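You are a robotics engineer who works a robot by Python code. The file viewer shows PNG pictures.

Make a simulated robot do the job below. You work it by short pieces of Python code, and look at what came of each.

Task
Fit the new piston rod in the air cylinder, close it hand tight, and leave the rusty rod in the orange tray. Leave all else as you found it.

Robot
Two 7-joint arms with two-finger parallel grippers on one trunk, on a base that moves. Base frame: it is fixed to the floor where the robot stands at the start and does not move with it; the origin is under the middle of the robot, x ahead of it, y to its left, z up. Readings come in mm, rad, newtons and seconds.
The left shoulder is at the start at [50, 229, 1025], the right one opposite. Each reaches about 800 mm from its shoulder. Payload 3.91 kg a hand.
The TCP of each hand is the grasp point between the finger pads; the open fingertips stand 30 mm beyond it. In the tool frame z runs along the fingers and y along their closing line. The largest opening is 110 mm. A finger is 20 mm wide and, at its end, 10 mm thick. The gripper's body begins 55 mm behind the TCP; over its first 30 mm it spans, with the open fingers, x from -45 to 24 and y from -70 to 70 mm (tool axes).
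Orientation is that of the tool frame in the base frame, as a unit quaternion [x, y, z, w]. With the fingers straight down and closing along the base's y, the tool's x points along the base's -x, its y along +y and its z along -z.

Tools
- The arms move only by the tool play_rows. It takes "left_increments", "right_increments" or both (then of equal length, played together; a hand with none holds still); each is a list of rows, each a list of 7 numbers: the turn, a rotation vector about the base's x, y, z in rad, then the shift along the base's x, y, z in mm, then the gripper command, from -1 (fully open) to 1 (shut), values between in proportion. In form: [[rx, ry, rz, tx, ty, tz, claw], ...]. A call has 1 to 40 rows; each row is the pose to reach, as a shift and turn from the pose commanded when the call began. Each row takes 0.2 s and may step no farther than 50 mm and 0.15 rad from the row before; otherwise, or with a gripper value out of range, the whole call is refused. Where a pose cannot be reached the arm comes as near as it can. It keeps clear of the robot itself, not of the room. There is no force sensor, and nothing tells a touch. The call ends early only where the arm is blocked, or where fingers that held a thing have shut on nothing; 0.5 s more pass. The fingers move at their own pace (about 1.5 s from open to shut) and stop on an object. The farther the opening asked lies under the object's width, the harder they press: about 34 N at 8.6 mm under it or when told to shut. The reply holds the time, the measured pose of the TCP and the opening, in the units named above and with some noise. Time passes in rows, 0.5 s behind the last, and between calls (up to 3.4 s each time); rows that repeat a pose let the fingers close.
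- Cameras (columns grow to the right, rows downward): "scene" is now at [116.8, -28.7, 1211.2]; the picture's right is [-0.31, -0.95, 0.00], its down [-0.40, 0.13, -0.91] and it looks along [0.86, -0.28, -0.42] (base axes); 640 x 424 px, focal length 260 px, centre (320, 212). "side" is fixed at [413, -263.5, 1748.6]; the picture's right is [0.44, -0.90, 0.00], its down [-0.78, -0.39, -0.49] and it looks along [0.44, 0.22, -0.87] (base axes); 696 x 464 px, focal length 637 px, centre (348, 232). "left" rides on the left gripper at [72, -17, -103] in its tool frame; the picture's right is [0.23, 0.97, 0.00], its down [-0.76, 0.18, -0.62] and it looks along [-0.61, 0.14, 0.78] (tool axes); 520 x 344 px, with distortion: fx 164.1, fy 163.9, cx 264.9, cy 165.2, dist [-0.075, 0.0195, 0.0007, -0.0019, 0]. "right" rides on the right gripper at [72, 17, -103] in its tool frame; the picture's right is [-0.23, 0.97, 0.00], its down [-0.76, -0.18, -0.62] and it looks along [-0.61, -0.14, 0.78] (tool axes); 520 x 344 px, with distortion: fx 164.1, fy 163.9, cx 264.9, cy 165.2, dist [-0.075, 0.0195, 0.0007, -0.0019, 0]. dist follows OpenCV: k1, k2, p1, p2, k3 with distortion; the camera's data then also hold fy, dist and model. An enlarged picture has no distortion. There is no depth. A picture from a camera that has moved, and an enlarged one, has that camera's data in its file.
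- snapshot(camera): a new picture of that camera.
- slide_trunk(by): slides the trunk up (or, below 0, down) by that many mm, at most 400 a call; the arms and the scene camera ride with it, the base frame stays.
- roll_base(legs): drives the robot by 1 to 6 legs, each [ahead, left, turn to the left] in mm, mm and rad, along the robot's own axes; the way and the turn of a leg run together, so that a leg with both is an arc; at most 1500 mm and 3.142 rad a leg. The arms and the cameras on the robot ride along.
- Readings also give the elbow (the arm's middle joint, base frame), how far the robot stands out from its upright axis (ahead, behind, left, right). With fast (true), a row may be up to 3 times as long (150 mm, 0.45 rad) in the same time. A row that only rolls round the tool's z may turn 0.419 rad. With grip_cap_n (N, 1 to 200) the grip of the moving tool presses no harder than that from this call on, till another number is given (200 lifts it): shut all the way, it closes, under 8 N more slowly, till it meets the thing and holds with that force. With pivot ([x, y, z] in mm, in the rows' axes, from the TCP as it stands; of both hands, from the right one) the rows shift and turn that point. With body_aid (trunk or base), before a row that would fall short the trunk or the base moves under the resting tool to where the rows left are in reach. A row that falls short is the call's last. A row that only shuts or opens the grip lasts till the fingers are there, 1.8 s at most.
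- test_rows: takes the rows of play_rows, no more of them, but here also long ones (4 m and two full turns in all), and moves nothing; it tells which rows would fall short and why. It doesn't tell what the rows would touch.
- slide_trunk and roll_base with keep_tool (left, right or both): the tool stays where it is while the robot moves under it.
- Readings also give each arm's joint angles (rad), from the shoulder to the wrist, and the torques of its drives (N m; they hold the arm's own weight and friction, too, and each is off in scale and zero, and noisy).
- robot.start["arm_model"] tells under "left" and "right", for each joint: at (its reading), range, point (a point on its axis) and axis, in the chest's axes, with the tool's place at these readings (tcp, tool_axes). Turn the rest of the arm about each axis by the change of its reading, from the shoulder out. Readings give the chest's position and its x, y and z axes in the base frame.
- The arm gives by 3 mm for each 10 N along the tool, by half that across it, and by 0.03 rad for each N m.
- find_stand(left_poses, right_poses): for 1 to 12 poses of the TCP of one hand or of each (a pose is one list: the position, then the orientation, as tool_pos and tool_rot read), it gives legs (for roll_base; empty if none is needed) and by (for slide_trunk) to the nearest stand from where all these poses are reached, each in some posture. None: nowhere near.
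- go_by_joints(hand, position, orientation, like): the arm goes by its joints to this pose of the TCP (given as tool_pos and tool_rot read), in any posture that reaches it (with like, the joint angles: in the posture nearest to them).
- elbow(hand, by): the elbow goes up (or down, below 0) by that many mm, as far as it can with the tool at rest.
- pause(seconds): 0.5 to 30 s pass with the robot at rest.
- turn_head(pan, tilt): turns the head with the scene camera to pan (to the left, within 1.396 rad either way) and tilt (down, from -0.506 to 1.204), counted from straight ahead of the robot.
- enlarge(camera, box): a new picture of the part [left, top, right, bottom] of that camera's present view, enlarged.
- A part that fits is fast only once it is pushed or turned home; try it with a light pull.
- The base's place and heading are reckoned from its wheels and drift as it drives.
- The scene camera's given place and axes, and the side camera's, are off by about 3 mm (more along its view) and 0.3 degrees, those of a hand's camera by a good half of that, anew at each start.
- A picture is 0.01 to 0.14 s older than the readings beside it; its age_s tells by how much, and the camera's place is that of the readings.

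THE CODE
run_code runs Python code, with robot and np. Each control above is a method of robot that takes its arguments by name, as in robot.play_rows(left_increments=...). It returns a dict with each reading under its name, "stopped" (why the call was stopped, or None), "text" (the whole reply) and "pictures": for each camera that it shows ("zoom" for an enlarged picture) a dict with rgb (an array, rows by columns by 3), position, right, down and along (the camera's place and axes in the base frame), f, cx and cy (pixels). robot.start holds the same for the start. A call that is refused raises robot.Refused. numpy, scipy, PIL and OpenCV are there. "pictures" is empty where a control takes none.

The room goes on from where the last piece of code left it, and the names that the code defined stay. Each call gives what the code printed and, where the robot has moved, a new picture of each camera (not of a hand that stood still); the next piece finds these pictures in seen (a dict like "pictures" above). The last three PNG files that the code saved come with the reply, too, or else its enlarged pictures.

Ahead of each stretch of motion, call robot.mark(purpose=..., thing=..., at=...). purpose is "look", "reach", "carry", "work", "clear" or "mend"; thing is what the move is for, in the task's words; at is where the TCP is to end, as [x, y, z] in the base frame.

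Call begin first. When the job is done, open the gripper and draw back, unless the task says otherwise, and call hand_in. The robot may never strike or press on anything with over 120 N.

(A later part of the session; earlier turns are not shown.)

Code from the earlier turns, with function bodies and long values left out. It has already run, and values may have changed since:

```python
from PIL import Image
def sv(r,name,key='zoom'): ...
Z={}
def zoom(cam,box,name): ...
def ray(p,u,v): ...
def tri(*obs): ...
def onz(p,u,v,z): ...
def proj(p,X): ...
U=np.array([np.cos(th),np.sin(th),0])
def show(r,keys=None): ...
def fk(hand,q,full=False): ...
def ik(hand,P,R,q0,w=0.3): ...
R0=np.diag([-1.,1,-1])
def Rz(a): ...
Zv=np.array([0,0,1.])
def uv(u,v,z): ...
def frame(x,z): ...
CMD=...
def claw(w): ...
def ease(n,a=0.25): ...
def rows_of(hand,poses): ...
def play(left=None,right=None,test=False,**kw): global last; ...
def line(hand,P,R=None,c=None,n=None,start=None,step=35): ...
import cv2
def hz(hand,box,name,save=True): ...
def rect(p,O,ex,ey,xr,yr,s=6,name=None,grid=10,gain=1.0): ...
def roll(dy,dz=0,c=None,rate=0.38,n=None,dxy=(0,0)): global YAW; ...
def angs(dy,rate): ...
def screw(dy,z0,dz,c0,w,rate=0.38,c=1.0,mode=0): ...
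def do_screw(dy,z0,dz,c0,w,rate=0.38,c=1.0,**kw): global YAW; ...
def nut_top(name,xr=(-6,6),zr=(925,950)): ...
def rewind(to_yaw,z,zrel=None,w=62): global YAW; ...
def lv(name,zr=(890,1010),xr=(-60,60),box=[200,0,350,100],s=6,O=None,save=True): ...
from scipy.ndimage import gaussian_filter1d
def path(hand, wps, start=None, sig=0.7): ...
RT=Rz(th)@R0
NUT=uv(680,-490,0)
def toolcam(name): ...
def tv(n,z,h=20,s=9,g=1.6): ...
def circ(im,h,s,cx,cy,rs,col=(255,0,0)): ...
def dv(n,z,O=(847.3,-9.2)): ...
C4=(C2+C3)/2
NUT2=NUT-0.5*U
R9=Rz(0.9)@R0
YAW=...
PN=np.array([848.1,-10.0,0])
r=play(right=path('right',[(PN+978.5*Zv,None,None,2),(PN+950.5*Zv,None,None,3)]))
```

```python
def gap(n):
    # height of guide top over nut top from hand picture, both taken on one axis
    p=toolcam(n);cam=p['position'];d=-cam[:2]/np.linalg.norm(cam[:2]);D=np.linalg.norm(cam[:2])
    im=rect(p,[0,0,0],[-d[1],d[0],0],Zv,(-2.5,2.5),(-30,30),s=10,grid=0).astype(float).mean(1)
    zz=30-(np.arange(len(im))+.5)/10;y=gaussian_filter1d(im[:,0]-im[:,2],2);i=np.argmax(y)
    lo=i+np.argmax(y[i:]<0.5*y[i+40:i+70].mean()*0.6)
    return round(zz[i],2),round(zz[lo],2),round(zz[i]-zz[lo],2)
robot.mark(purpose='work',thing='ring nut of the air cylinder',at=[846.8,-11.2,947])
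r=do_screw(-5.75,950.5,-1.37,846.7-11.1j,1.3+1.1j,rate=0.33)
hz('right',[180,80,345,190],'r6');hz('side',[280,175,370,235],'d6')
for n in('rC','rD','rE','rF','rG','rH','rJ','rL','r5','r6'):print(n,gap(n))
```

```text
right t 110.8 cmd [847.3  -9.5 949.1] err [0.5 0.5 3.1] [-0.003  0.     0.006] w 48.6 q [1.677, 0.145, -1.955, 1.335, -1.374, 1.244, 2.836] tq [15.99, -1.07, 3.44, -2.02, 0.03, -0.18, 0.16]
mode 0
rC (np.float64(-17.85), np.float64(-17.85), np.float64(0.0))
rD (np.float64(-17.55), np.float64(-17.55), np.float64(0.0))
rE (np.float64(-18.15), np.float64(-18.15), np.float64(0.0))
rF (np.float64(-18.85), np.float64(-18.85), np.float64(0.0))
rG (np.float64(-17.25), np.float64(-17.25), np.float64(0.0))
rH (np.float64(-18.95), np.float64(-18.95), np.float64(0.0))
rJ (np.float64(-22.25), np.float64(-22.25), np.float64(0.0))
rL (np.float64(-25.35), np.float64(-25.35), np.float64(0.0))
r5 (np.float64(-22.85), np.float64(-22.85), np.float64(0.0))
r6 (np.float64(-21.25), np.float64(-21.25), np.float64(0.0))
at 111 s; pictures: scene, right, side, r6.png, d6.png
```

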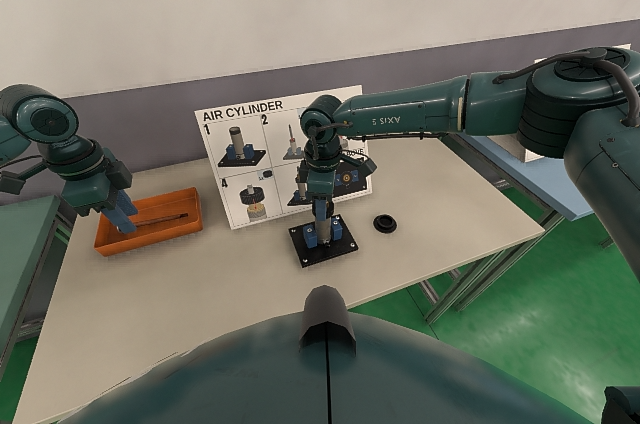

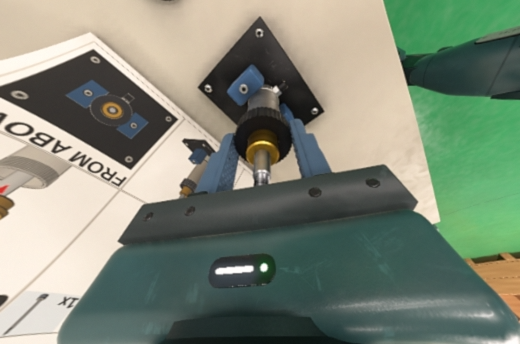

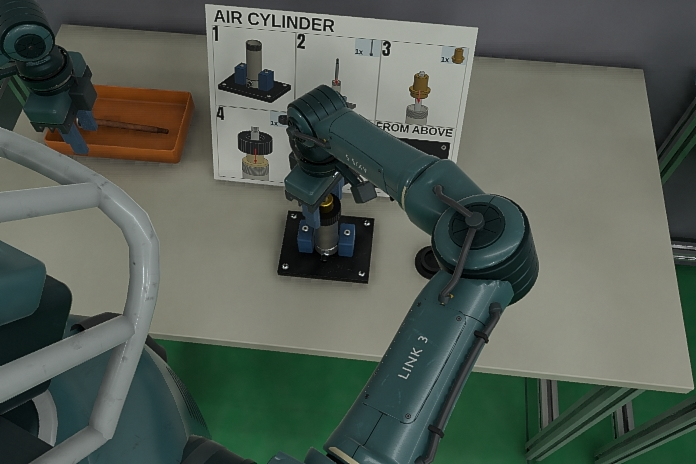

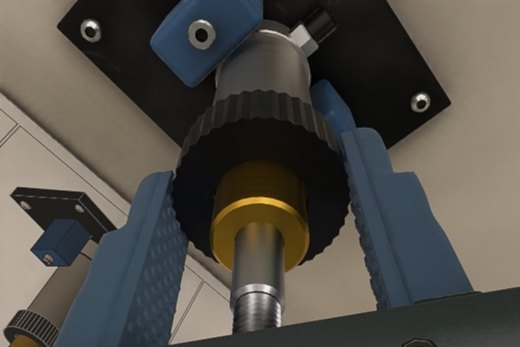

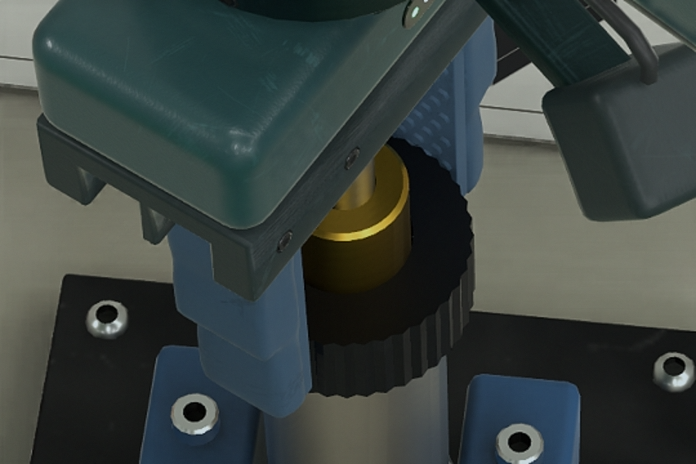

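```python
C=np.array([846.6,-11.1,0])
r=rewind(0.88,950.5,zrel=951.2)
hz('right',[180,80,345,190],'r7')
if r['stopped'] is None and 46<r['right_grip_width']<51:
    r=do_screw(-5.73,950.0,-1.37,846.6-11.1j,0,rate=0.38)
hz('right',[180,80,345,190],'r8');hz('side',[280,175,370,235],'d8')
for n in('r7','r8'):print(n,gap(n))
```

```text
right t 116.0 cmd [846.6 -11.1 950.5] err [-0.3  0.1  0.6] [0.003 0.004 0.003] w 48.7 q [1.566, 0.188, -1.785, 1.344, -1.522, 1.358, -2.88] tq [17.51, -0.88, 4.21, -0.86, 0.03, 0.14, 0.09]
right t 119.9 cmd [846.6 -11.1 948.6] err [-1.  -1.1  1.2] [-0.004 -0.001 -0.005] w 48.7 q [1.67, 0.152, -1.95, 1.34, -1.384, 1.246, 2.848] tq [15.83, -0.8, 3.51, -0.67, 0.57, 0.39, 0.16]
mode 0
r7 (np.float64(-16.55), np.float64(-16.55), np.float64(0.0))
r8 (np.float64(-15.25), np.float64(-15.25), np.float64(0.0))
at 120 s; pictures: scene, side, r7.png, r8.png, d8.png
```

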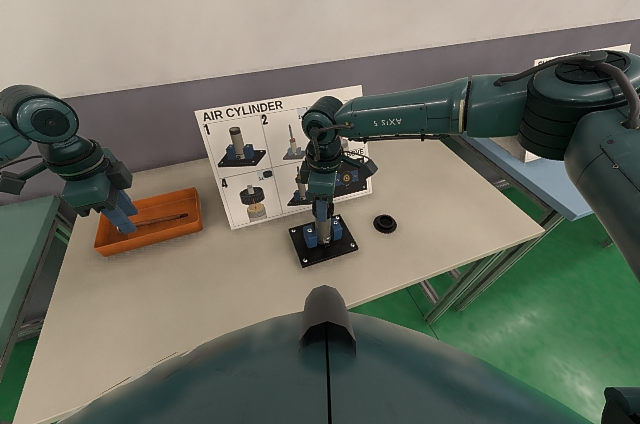

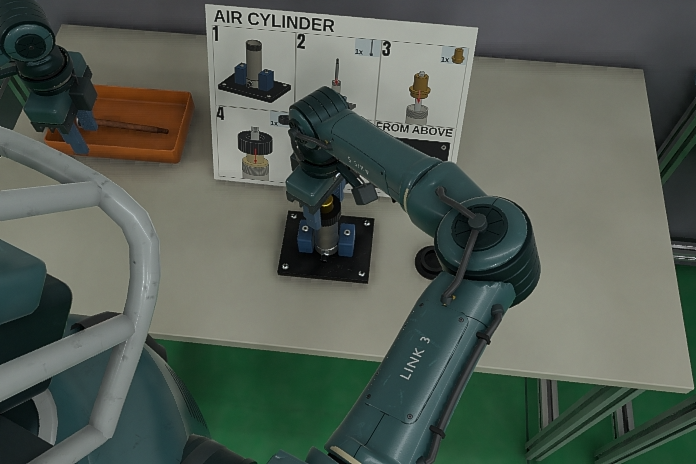

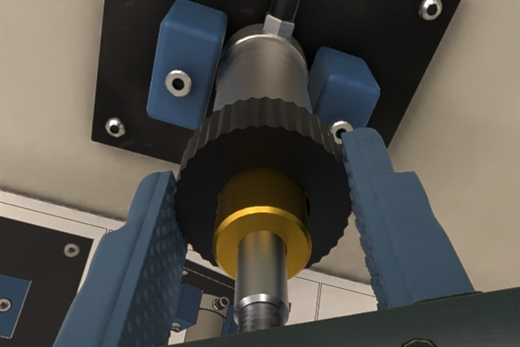

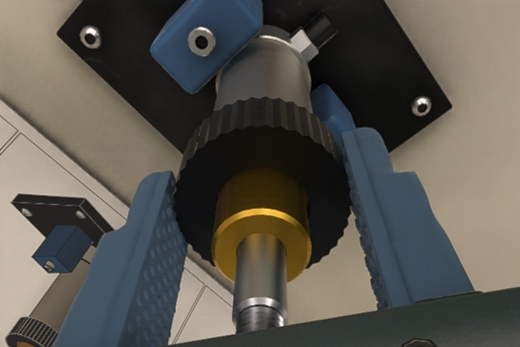

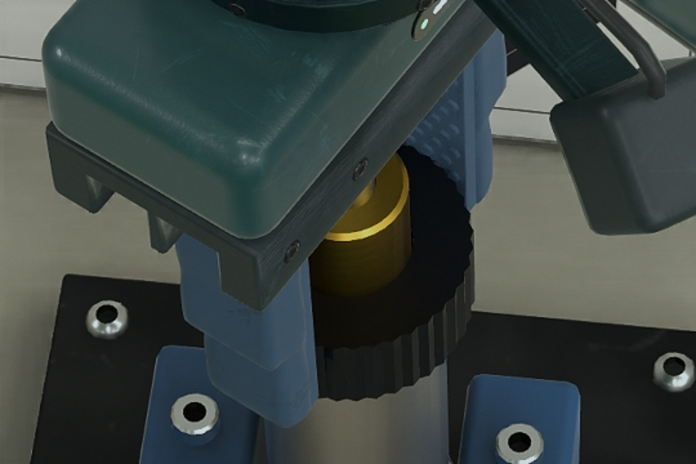

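```python
def edge(n):
    im=Z[n]['rgb'].astype(float).mean(2);ys=[]
    for x in range(335,425):
        col=im[350:420,x];g=np.gradient(gaussian_filter1d(col,1));i=np.argmax(g);w=np.clip(g[i-3:i+4],0,None);ys.append(350+(np.arange(i-3,i+4)*w).sum()/w.sum())
    return np.mean(ys)
k=(proj(Z['d2'],np.array([847.3,-9.2,913])-25*U)-proj(Z['d2'],np.array([847.3,-9.2,914])-25*U))[1]
print(k,[(n,round((edge('d2')-edge(n))/k,2)) for n in('d5','d6','d8')])
```

```text
2.5427994556721387 [('d5', np.float64(4.53)), ('d6', np.float64(3.15)), ('d8', np.float64(1.78))]
at 120 s; pictures: none, as the robot has not moved
```

```python
C=np.array([846.9,-10.7,0])
r=rewind(0.88,949.2,zrel=949.4)
if r['stopped'] is None and 46<r['right_grip_width']<51:
    r=do_screw(-5.73,949.2,-1.37,846.9-10.7j,0,rate=0.38)
hz('right',[180,80,345,190],'r9');hz('side',[280,175,370,235],'d9');print((edge('d2')-edge('d9'))/k)
```

```text
right t 125.0 cmd [846.9 -10.7 949.2] err [-1.7 -1.1  0.5] [ 0.003 -0.001 -0.   ] w 48.4 q [1.557, 0.188, -1.782, 1.344, -1.534, 1.358, -2.875] tq [17.43, -0.47, 4.51, -0.86, 0.15, 0.13, 0.0]
right t 128.8 cmd [846.9 -10.7 947.8] err [ 0.3  0.4 -0.8] [0.    0.003 0.   ] w 48.4 q [1.655, 0.159, -1.929, 1.339, -1.4, 1.258, 2.84] tq [17.57, -0.49, 4.15, -0.72, 0.27, 0.0, 0.15]
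mode 0
0.3828820965113952
at 129 s; pictures: scene, side, r9.png, d9.png
```

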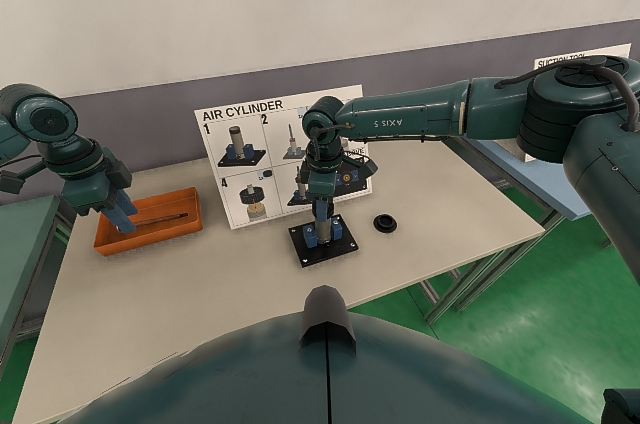

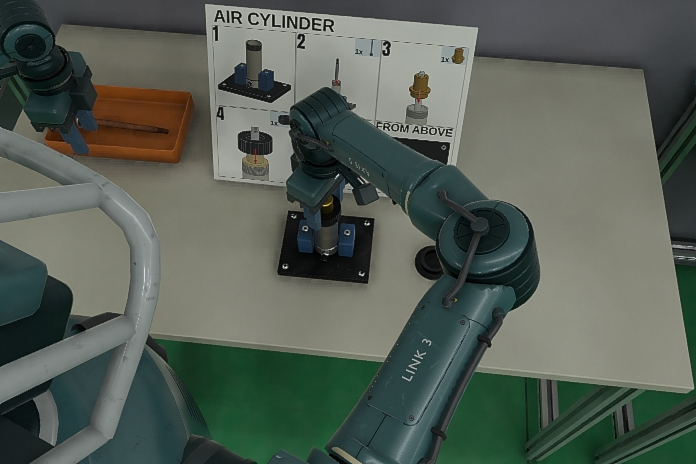

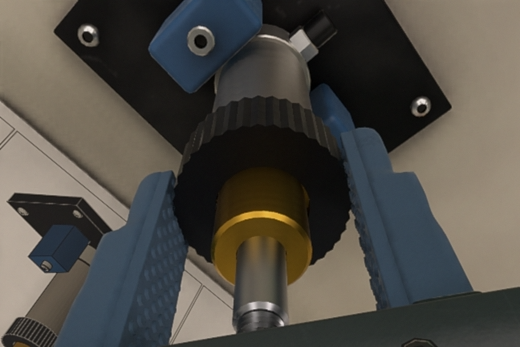

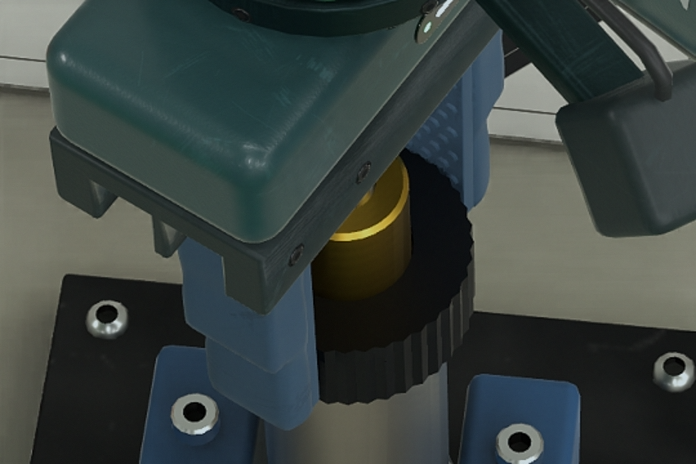

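```python
r=rewind(-1.9,948.0,zrel=947.8)
hz('right',[180,80,345,190],'r10')
if r['stopped'] is None and 46<r['right_grip_width']<51:
    r=do_screw(-1.6,947.9,-0.4,846.9-10.7j,0,rate=0.2)
hz('right',[180,80,345,190],'r11');hz('side',[280,175,370,235],'d11')
```

```text
right t 132.5 cmd [846.9 -10.7 948. ] err [ 0.2  0.9 -0.7] [-0.001  0.002  0.001] w 49.2 q [1.585, 0.178, -1.826, 1.339, -1.499, 1.33, -0.094] tq [17.5, -0.88, 4.25, -1.21, 0.24, 0.19, 0.02]
right t 134.7 cmd [846.9 -10.7 947.5] err [-0.2  0.6  0.6] [ 0.002 -0.    -0.003] w 49.2 q [1.614, 0.168, -1.871, 1.337, -1.456, 1.297, 1.504] tq [17.9, -0.86, 3.93, -1.93, 0.22, 0.49, 0.1]
mode 0
at 135 s; pictures: scene, right, side, r10.png, r11.png, d11.png
```

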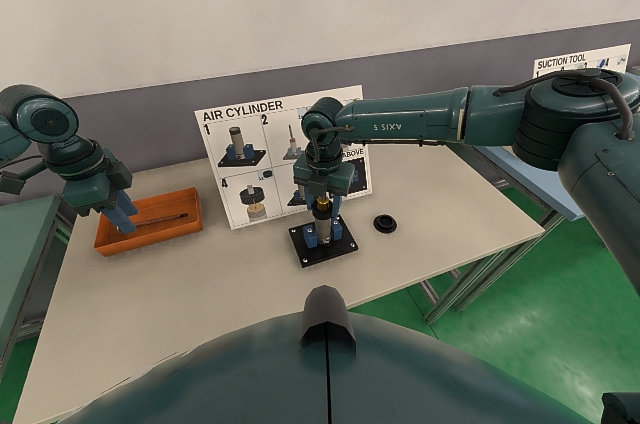

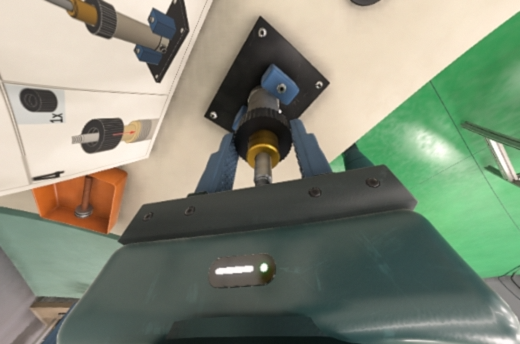

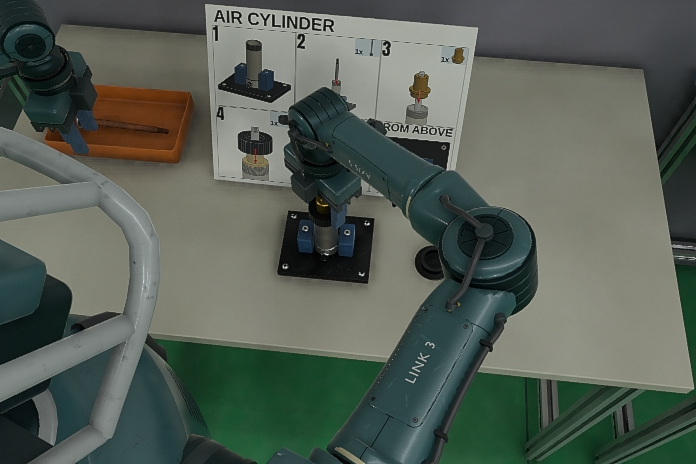

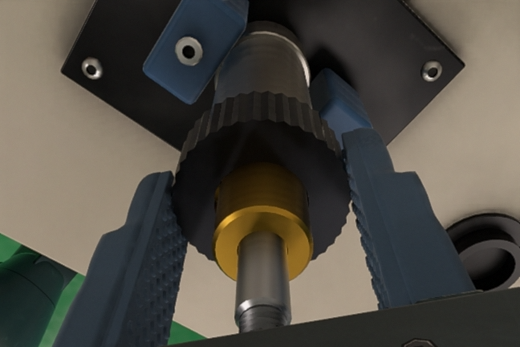

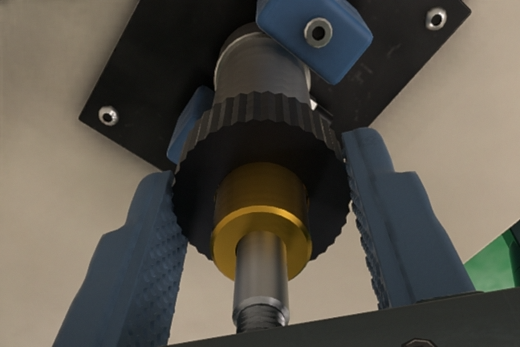

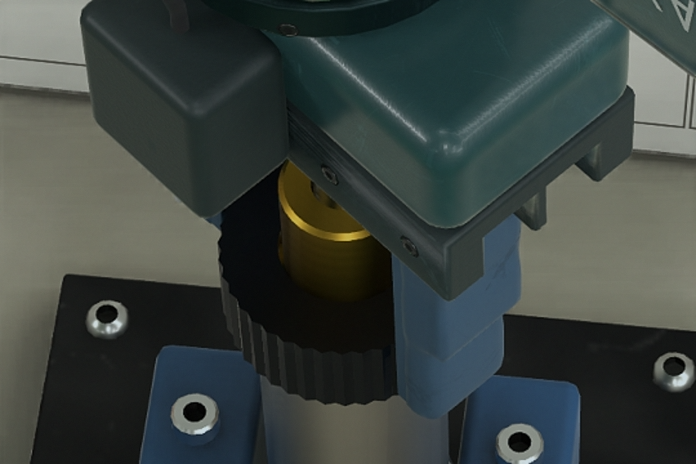

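```python
def step(a):
    global YAW
    P,R,c=CMD['right'];r=play(right=[(P,Rz(-a/2)@R,1.0),(P,Rz(-a)@R,1.0)]);YAW-=a;return r
for i in range(5):
    r=step(0.12)
    if r['stopped'] or abs(r['right_joint torques'][6]-0.09)>0.3:break
hz('right',[180,80,345,190],'r12');hz('side',[280,175,370,235],'d12');print(YAW)
```

```text
right t 135.3 cmd [846.9 -10.7 947.5] err [-0.2  0.7  0.6] [-0.002  0.     0.008] w 49.2 q [1.616, 0.168, -1.874, 1.337, -1.454, 1.295, 1.614] tq [17.85, -0.03, 4.08, -1.08, 0.04, 0.1, 0.28]
right t 136.0 cmd [846.9 -10.7 947.5] err [-0.2  0.7  0.6] [0.003 0.001 0.016] w 49.3 q [1.635, 0.162, -1.902, 1.339, -1.428, 1.274, 1.723] tq [18.09, -0.25, 3.97, -2.26, 0.21, 0.22, 0.42]
-3.74
at 136 s; pictures: scene, right, side, r12.png, d12.png
```

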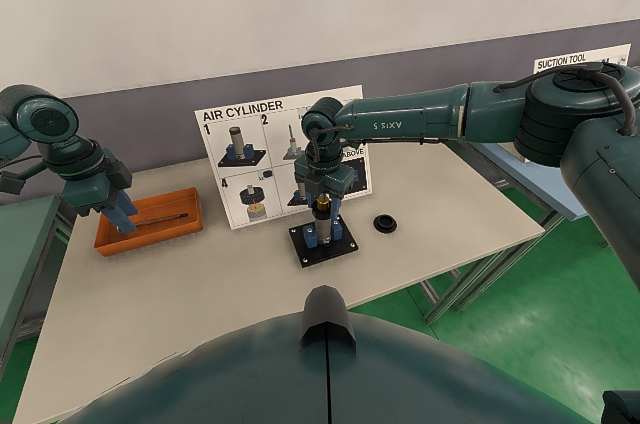

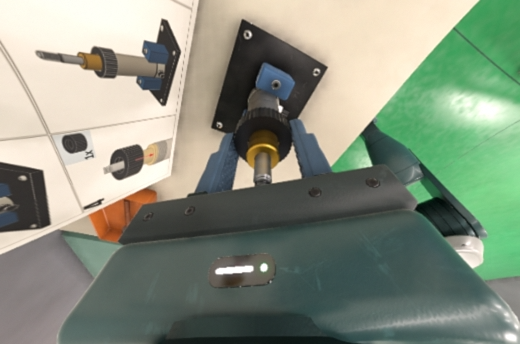

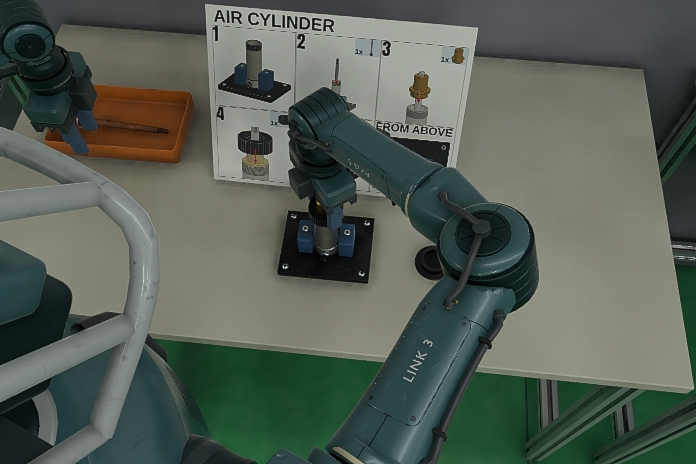

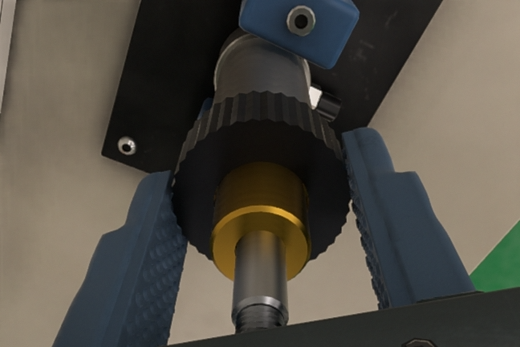

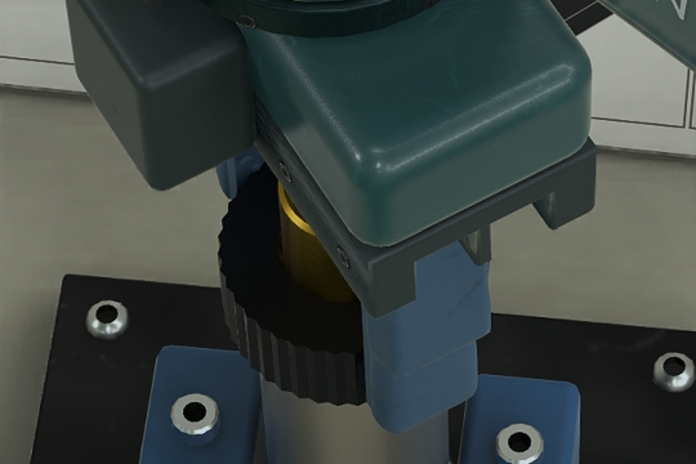

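```python
prev=0.42
for i in range(4):
    r=step(0.12);t=r['right_joint torques'][6]
    hz('right',[215,95,305,155],'q%d'%i,False)
    if r['stopped'] or t-0.09>0.95 or t<prev-0.1:break
    prev=t
hz('right',[180,80,345,190],'r13');hz('side',[280,175,370,235],'d13');print(YAW)
```

```text
right t 136.6 cmd [846.9 -10.7 947.5] err [-0.2  0.7  0.6] [ 0.002 -0.001  0.007] w 48.8 q [1.637, 0.162, -1.906, 1.339, -1.426, 1.271, 1.852] tq [17.85, -0.47, 3.97, -2.19, 0.17, 0.22, 0.22]
-3.8600000000000003
at 137 s; pictures: scene, right, side, r13.png, d13.png
```

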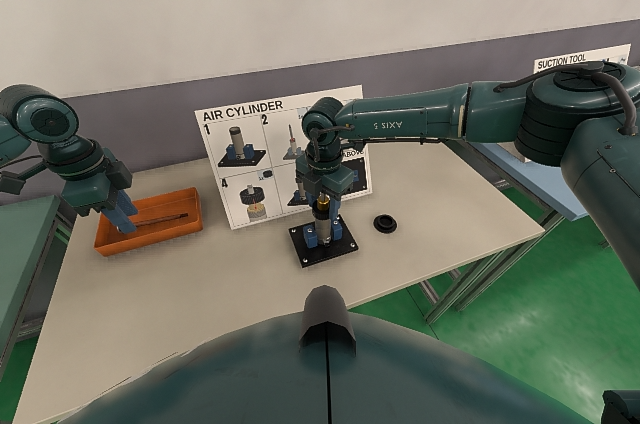

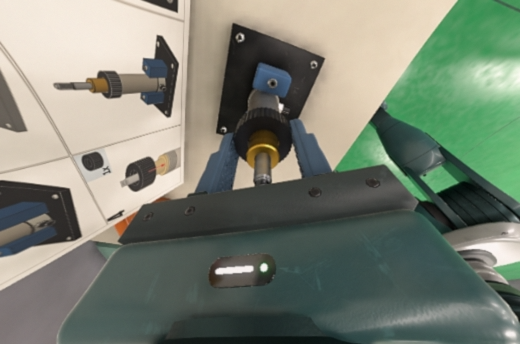

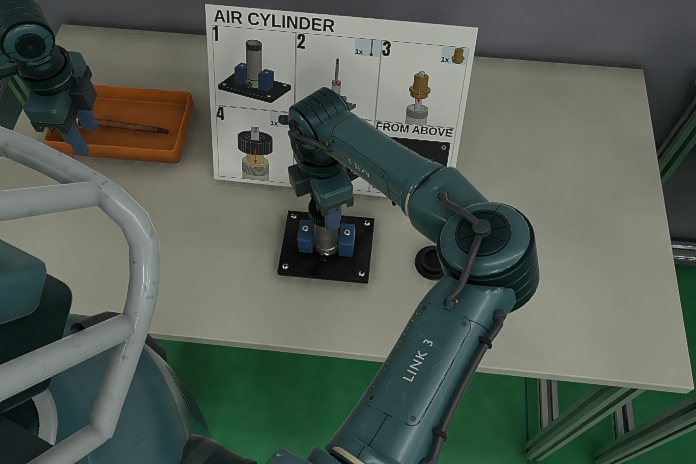

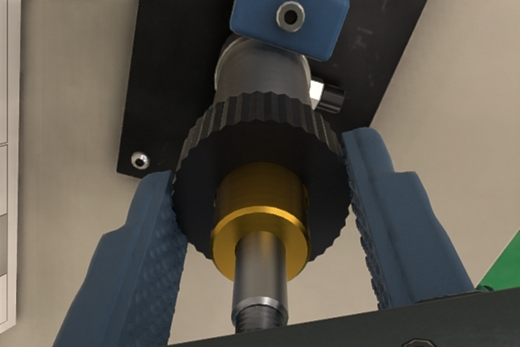

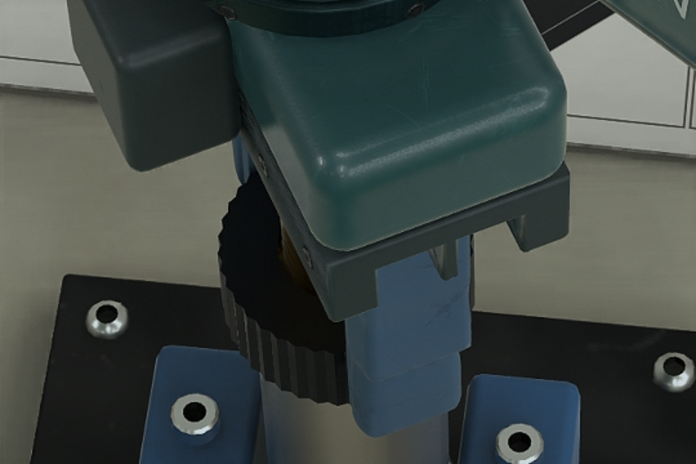

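```python
def crop(n,b,g=2.2,s=4):
    im=Z[n]['rgb'][b[1]:b[3],b[0]:b[2]];im=(255*(im/255.)**(1/g)).astype(np.uint8);im=cv2.resize(im,None,fx=s,fy=s,interpolation=cv2.INTER_CUBIC);cv2.putText(im,n,(3,15),0,.6,(255,255,0),1);return im
Image.fromarray(np.vstack([np.hstack([crop(a,(215,330,375,410),s=3),crop(b,(170,80,350,160),s=3)]) for a,b in [('d2','r10'),('d11','r11'),('d12','r12'),('d13','r13')]])).save('o.png')
def unroll(p,c,z0,z1,a0,a1,rad=24.8):
    a=np.radians(np.arange(a0,a1,0.1));zz=np.arange(z1,z0,-0.25)
    X=np.stack(np.broadcast_arrays(c[0]+rad*np.cos(a)[None],c[1]+rad*np.sin(a)[None],zz[:,None]),-1)
    m=(proj(p,X)-.5).astype(np.float32);return a,cv2.remap(p['rgb'],m[...,0],m[...,1],cv2.INTER_CUBIC).astype(float).mean((0,2))
def phase(a,y):
    y=y-gaussian_filter1d(y,80);y*=np.hanning(len(y));N=np.arange(25,60,0.5);F=[(y*np.exp(-1j*n*(a-a.mean()))).sum() for n in N];i=np.argmax(np.abs(F))
    return N[i],[round(np.angle((y*np.exp(-1j*n*(a-a.mean()))).sum())/n,3) for n in(36,40)]
for n in('d2','d11','d12','d13'):print(n,phase(*unroll(Z[n],(847.1,-9.2),918,929,150,200)))
for n in('r10','r11','r12','r13'):print(n,phase(*unroll(toolcam(n),(-1.5,-0.6),-32,-20,125,205)))
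```

```text
d2 (np.float64(40.5), [np.float64(0.061), np.float64(0.062)])
d11 (np.float64(40.5), [np.float64(-0.041), np.float64(-0.031)])
d12 (np.float64(40.5), [np.float64(0.022), np.float64(0.026)])
d13 (np.float64(40.5), [np.float64(0.024), np.float64(0.028)])
r10 (np.float64(36.0), [np.float64(0.068), np.float64(0.078)])
r11 (np.float64(35.0), [np.float64(0.046), np.float64(0.011)])
r12 (np.float64(35.0), [np.float64(0.047), np.float64(0.07)])
r13 (np.float64(35.5), [np.float64(-0.082), np.float64(-0.045)])
at 137 s; pictures: o.png
```

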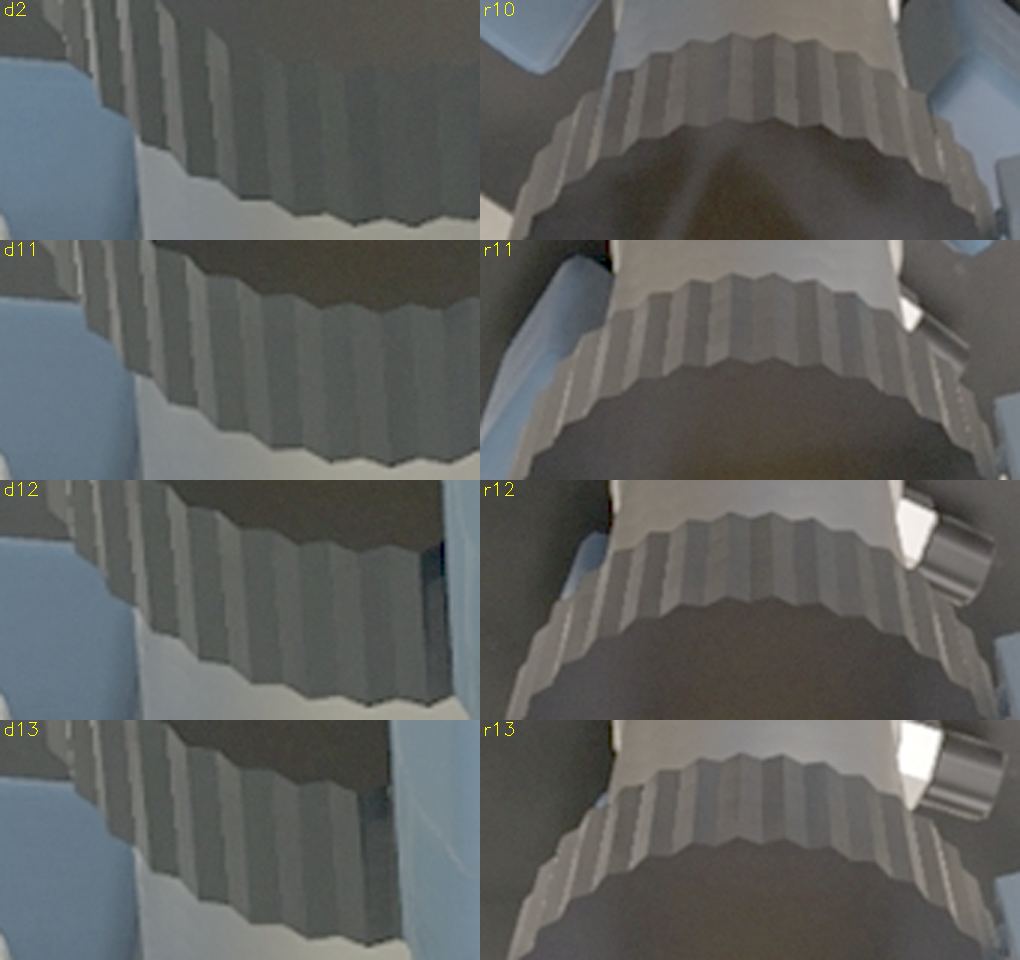

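```python
for i in range(3):
    r=step(0.09)
    hz('right',[180,80,345,190],'rr%d'%i,False);hz('side',[280,175,370,235],'dd%d'%i,False)
    print(phase(*unroll(Z['dd%d'%i],(847.1,-9.2),918,929,150,200)),phase(*unroll(toolcam('rr%d'%i),(-1.5,-0.6),-32,-20,125,205)))
    if r['stopped'] or r['right_joint torques'][6]>1.2:break
Image.fromarray(np.vstack([np.hstack([crop(a,(215,330,375,410),s=3),crop(b,(170,80,350,160),s=3)]) for a,b in [('d13','r13')]+[('dd%d'%j,'rr%d'%j) for j in range(i+1)]])).save('o.png')
```

```text
right t 137.2 cmd [846.9 -10.7 947.5] err [-0.2  0.8  0.6] [ 0.004 -0.002  0.02 ] w 48.4 q [1.639, 0.162, -1.908, 1.342, -1.424, 1.269, 1.93] tq [17.83, 1.72, 3.53, -2.03, 0.22, 0.61, 0.49]
(np.float64(40.5), [np.float64(0.072), np.float64(0.07)]) (np.float64(36.0), [np.float64(0.042), np.float64(0.063)])
right t 137.8 cmd [846.9 -10.7 947.5] err [-0.2  0.8  0.6] [ 0.004 -0.002  0.02 ] w 48.6 q [1.641, 0.162, -1.909, 1.34, -1.422, 1.265, 2.018] tq [17.86, 0.33, 3.7, -2.2, 0.35, 0.23, 0.64]
(np.float64(40.0), [np.float64(-0.043), np.float64(-0.034)]) (np.float64(36.5), [np.float64(0.01), np.float64(0.032)])
right t 138.5 cmd [846.9 -10.7 947.5] err [-0.1  0.7  0.6] [ 0.004 -0.002  0.019] w 48.6 q [1.644, 0.162, -1.913, 1.344, -1.421, 1.262, 2.112] tq [17.59, 1.69, 3.57, -2.16, 0.38, 0.59, 0.58]
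(np.float64(40.5), [np.float64(0.025), np.float64(0.023)]) (np.float64(42.5), [np.float64(-0.028), np.float64(-0.005)])
at 138 s; pictures: scene, right, side, o.png
```

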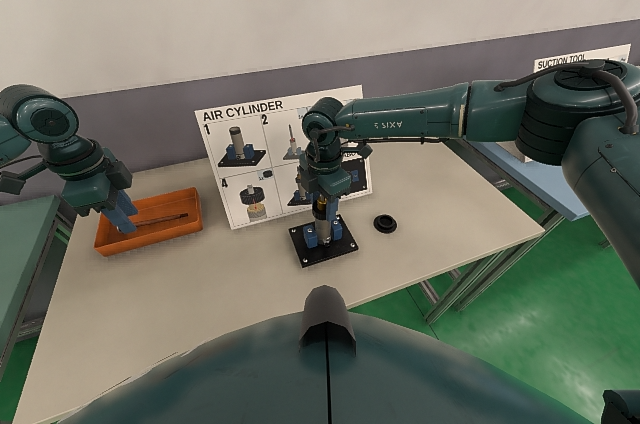

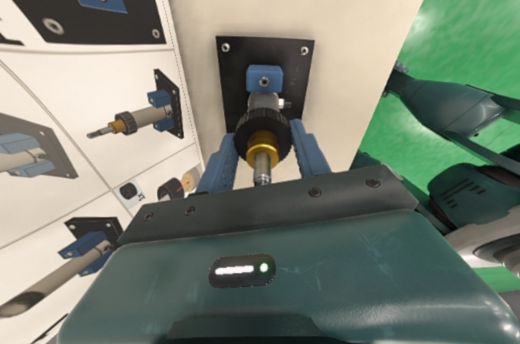

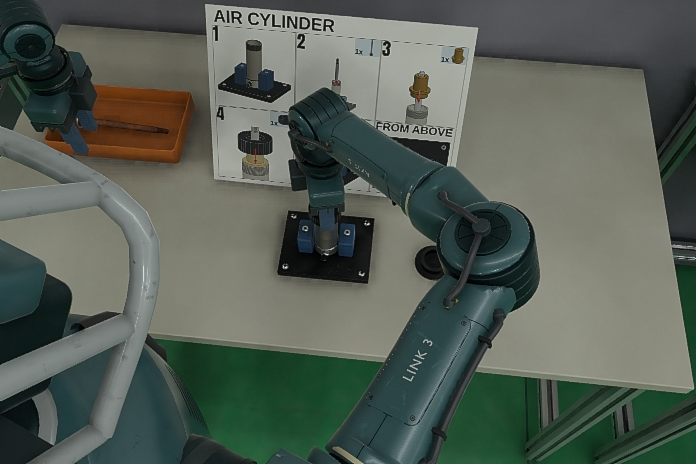

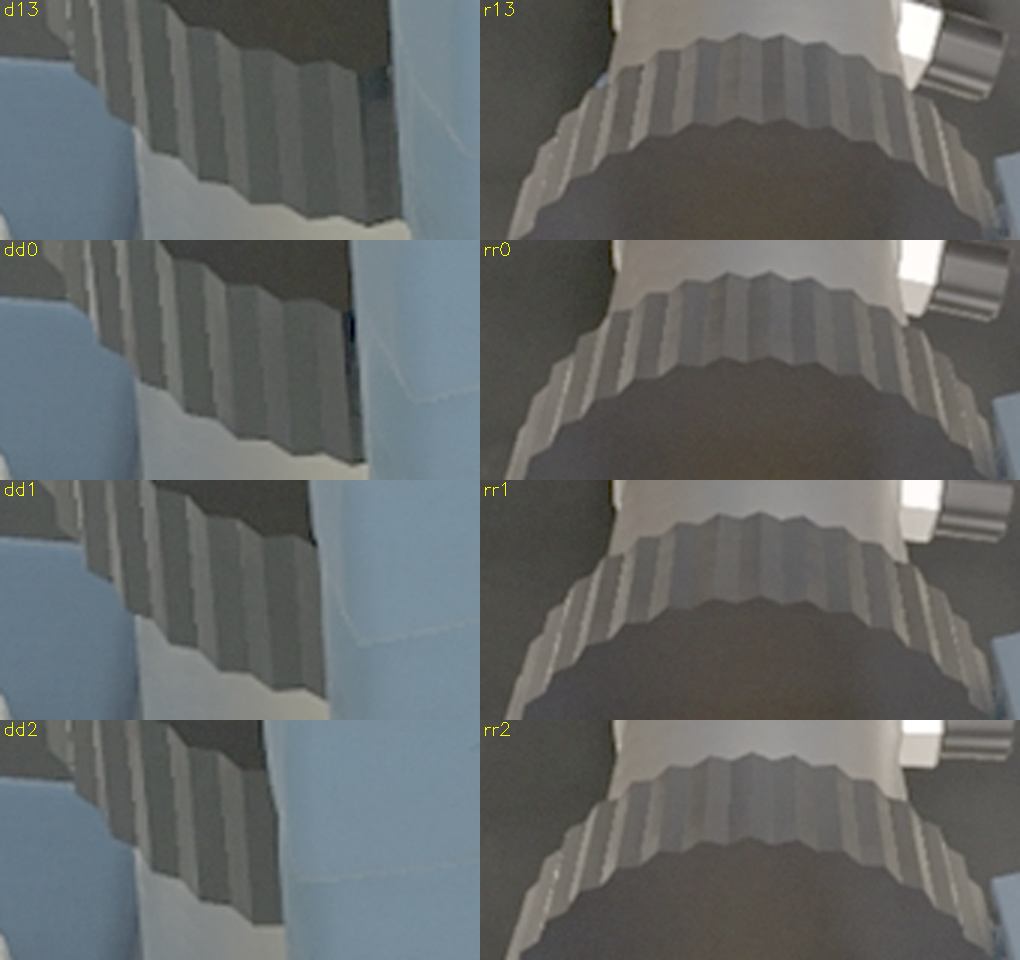

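```python
print(phase(*unroll(Z['dd2'],(847.1,-9.2),918,929,240,280)))
for i in range(3,7):
    r=step(0.14)
    hz('right',[180,80,345,190],'rr%d'%i,False);hz('side',[280,175,370,235],'dd%d'%i,False)
    print(phase(*unroll(Z['dd%d'%i],(847.1,-9.2),918,929,240,280)),phase(*unroll(toolcam('rr%d'%i),(-1.5,-0.6),-32,-20,125,205)))
    if r['stopped'] or r['right_joint torques'][6]>1.3:break
Image.fromarray(np.vstack([np.hstack([crop(a,(215,320,480,410),s=2),crop(b,(170,75,350,165),s=2)]) for a,b in [('dd%d'%j,'rr%d'%j) for j in range(2,i+1)]])).save('o.png')
```

```text
(np.float64(41.5), [np.float64(0.034), np.float64(0.034)])
right t 139.2 cmd [846.9 -10.7 947.5] err [0.3 0.2 0.6] [-0.002 -0.003  0.014] w 49.4 q [1.648, 0.159, -1.92, 1.34, -1.417, 1.264, 2.255] tq [17.57, 0.89, 3.82, -1.48, 0.36, 0.37, 0.49]
(np.float64(41.0), [np.float64(0.036), np.float64(0.036)]) (np.float64(38.5), [np.float64(-0.021), np.float64(0.008)])
right t 139.8 cmd [846.9 -10.7 947.5] err [0.1 0.3 0.5] [-0.002 -0.003  0.011] w 49.4 q [1.651, 0.157, -1.925, 1.34, -1.415, 1.26, 2.398] tq [17.73, -0.45, 3.8, -1.74, 0.33, 0.18, 0.34]
(np.float64(41.0), [np.float64(0.037), np.float64(0.037)]) (np.float64(35.5), [np.float64(-0.019), np.float64(-0.004)])
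right t 140.5 cmd [846.9 -10.7 947.5] err [0.2 0.4 0.4] [-0.003 -0.     0.016] w 49.0 q [1.653, 0.155, -1.929, 1.339, -1.407, 1.258, 2.532] tq [17.35, 0.92, 3.69, -1.96, 0.43, 0.51, 0.56]
(np.float64(41.0), [np.float64(0.038), np.float64(0.037)]) (np.float64(36.0), [np.float64(0.007), np.float64(0.033)])
right t 141.2 cmd [846.9 -10.7 947.5] err [1.3 0.7 0.6] [-0.003 -0.     0.009] w 49.1 q [1.656, 0.155, -1.934, 1.337, -1.401, 1.255, 2.679] tq [17.72, -0.14, 3.91, -1.94, 0.34, 0.14, 0.37]
(np.float64(41.0), [np.float64(0.041), np.float64(0.039)]) (np.float64(35.5), [np.float64(0.022), np.float64(0.037)])
at 141 s; pictures: scene, right, side, o.png
```

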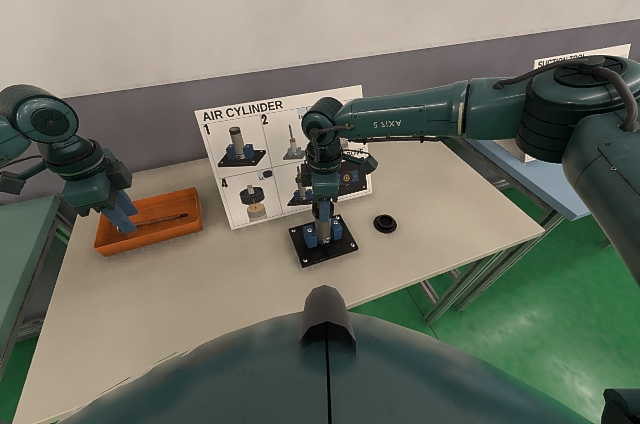

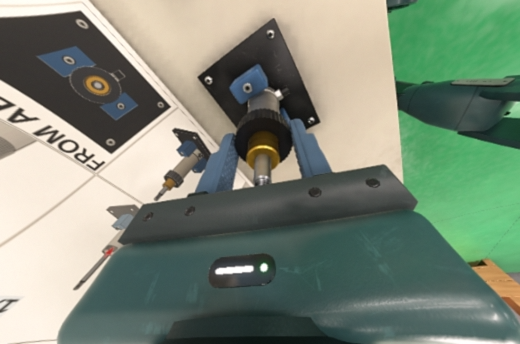

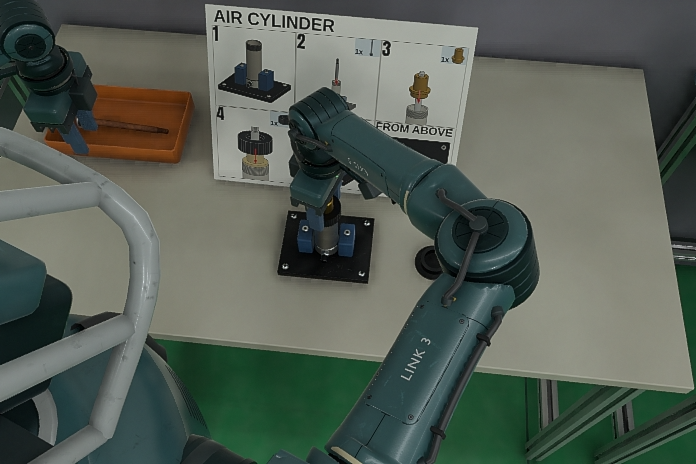

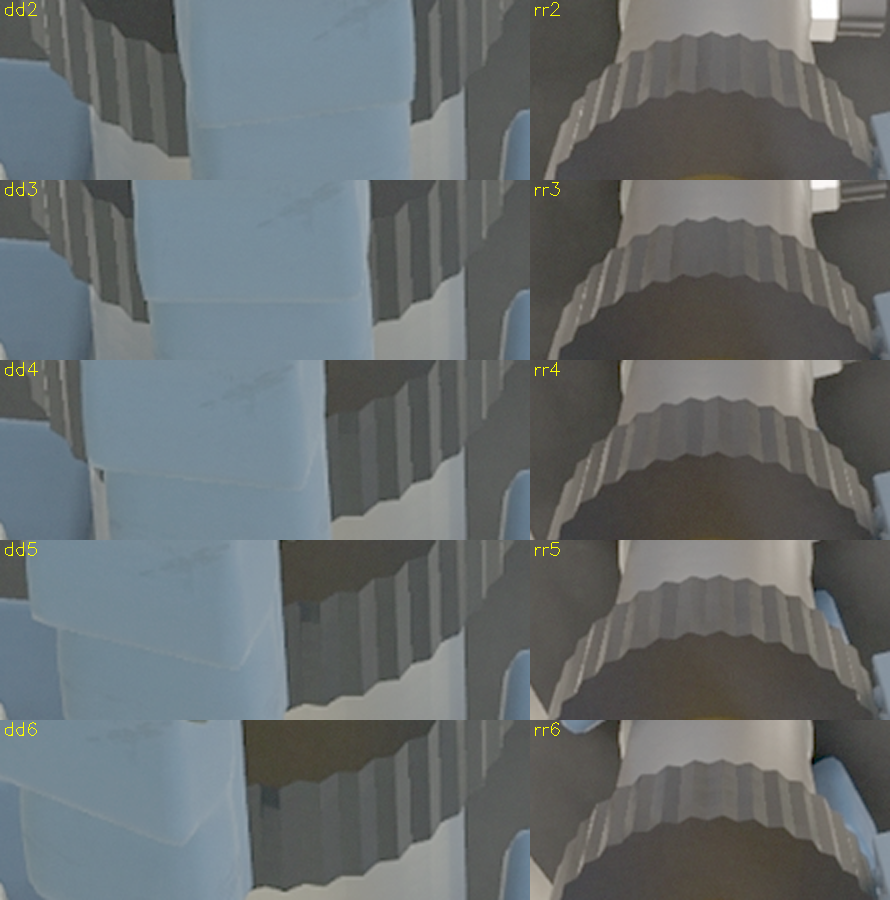

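```python
def edge2(n,x0,x1):
    im=Z[n]['rgb'].astype(float).mean(2);ys=[]
    for x in range(x0,x1):
        col=im[350:420,x];g=np.gradient(gaussian_filter1d(col,1));i=np.argmax(g);w=np.clip(g[i-3:i+4],0,None);ys.append(350+(np.arange(i-3,i+4)*w).sum()/w.sum())
    w=np.hanning(len(ys));return (np.array(ys)*w).sum()/w.sum()
print([(n,round((edge2('d2',345,435)-edge2(n,345,435))/k,3)) for n in('d5','d6','d8','d9','dd6')])
P,R,c=CMD['right']
robot.mark(purpose='work',thing='ring nut of the air cylinder',at=(P+3*Zv).tolist())
r=play(right=[(P+1.5*Zv,R,1.0),(P+3*Zv,R,1.0)])
hz('side',[280,175,370,235],'de');hz('right',[180,80,345,190],'re')
print((edge2('d2',345,435)-edge2('de',345,435))/k,phase(*unroll(Z['de'],(847.1,-9.2),918,929,240,280)),gap('rr6'),gap('re'))
```

```text
[('d5', np.float64(4.568)), ('d6', np.float64(3.188)), ('d8', np.float64(1.798)), ('d9', np.float64(0.407)), ('dd6', np.float64(-0.069))]
right t 141.7 cmd [846.9 -10.7 950.5] err [ 1.3  0.7 -2.4] [-0.003 -0.     0.006] w 49.1 q [1.656, 0.155, -1.934, 1.34, -1.403, 1.255, 2.681] tq [21.51, 0.87, 5.34, -1.79, 0.17, 0.31, 0.37]
-0.06770360898608989 (np.float64(41.0), [np.float64(0.042), np.float64(0.04)]) (np.float64(-14.15), np.float64(-14.15), np.float64(0.0)) (np.float64(-14.25), np.float64(-14.25), np.float64(0.0))
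at 142 s; pictures: scene, side, de.png, re.png
```

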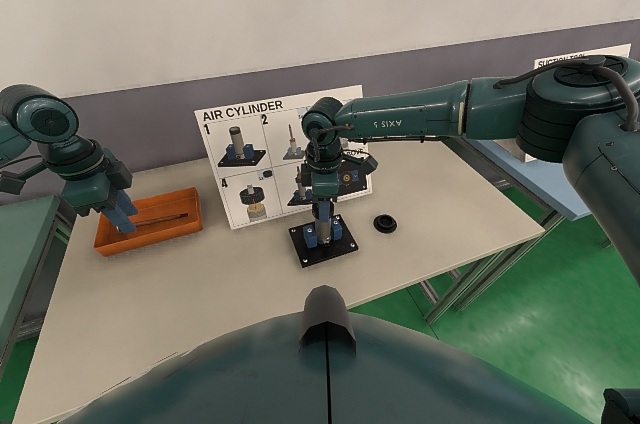

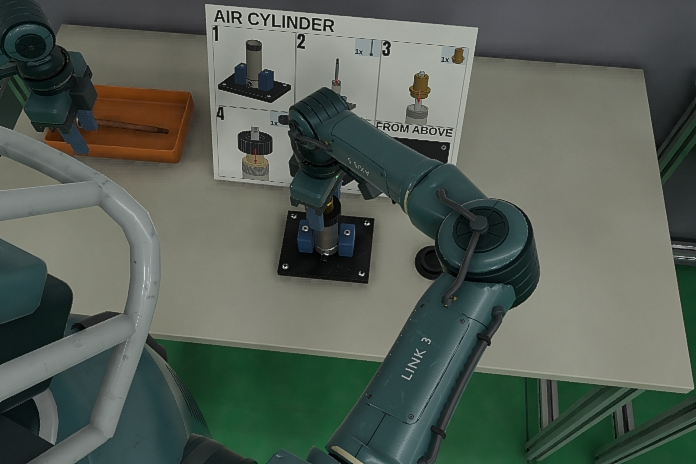

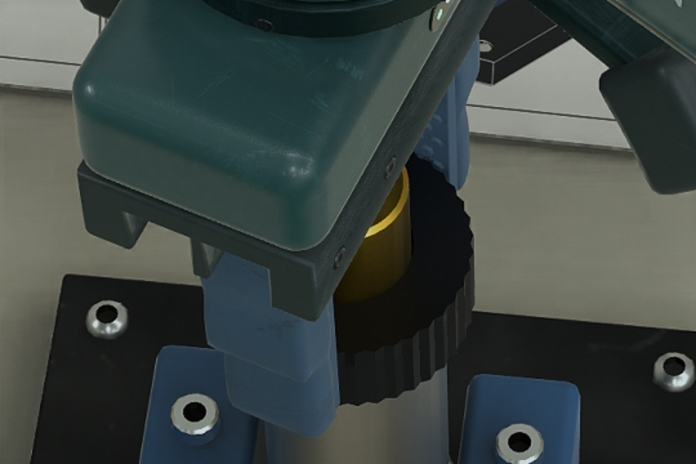

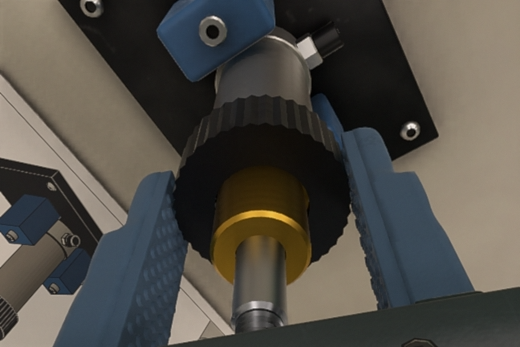

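```python
P,R,c=CMD['right'];END=np.array([760,-190,1100.])
robot.mark(purpose='clear',thing='air cylinder',at=END.tolist())
r=play(right=[(P-2.7*Zv,R,1.0),(P-2.7*Zv,R,claw(72))])
pr=path('right',[(C+1075*Zv,None,-1.0,28),(END,Rz(0.6)@R,None,35)])
r=play(right=pr,left=[(CMD['left'][0],CMD['left'][1],-1.0)])
hz('side',[265,170,385,290],'f1');hz('scene',[270,172,420,272],'f2');hz('left',[270,0,500,180],'f3')
```

```text
right t 142.6 cmd [846.9 -10.7 947.8] err [-0.1  0.7  1.4] [-0.003 -0.    -0.003] w 71.8 q [1.658, 0.155, -1.932, 1.34, -1.401, 1.255, 2.69] tq [17.05, -0.1, 4.08, -1.7, 0.03, 0.07, 0.12]
left t 145.5 cmd [ 772.9  359.8 1000. ] err [-0.1  0.3  0.4] [0.001 0.002 0.002] w 110.0 q [1.093, 1.225, -1.059, 1.869, 1.438, -1.674, -0.613] tq [9.55, 3.38, 5.07, 0.67, 0.03, 0.01, -0.05]
right t 145.5 cmd [ 760. -190. 1100.] err [-0.1  1.   0.8] [-0.    -0.004 -0.   ] w 109.7 q [1.969, 0.834, -1.784, 1.97, -1.297, 1.548, 2.051] tq [13.4, -3.02, 4.34, -2.79, 0.14, 0.19, 0.05]
at 145 s; pictures: scene, right, left, side, f1.png, f2.png, f3.png
```

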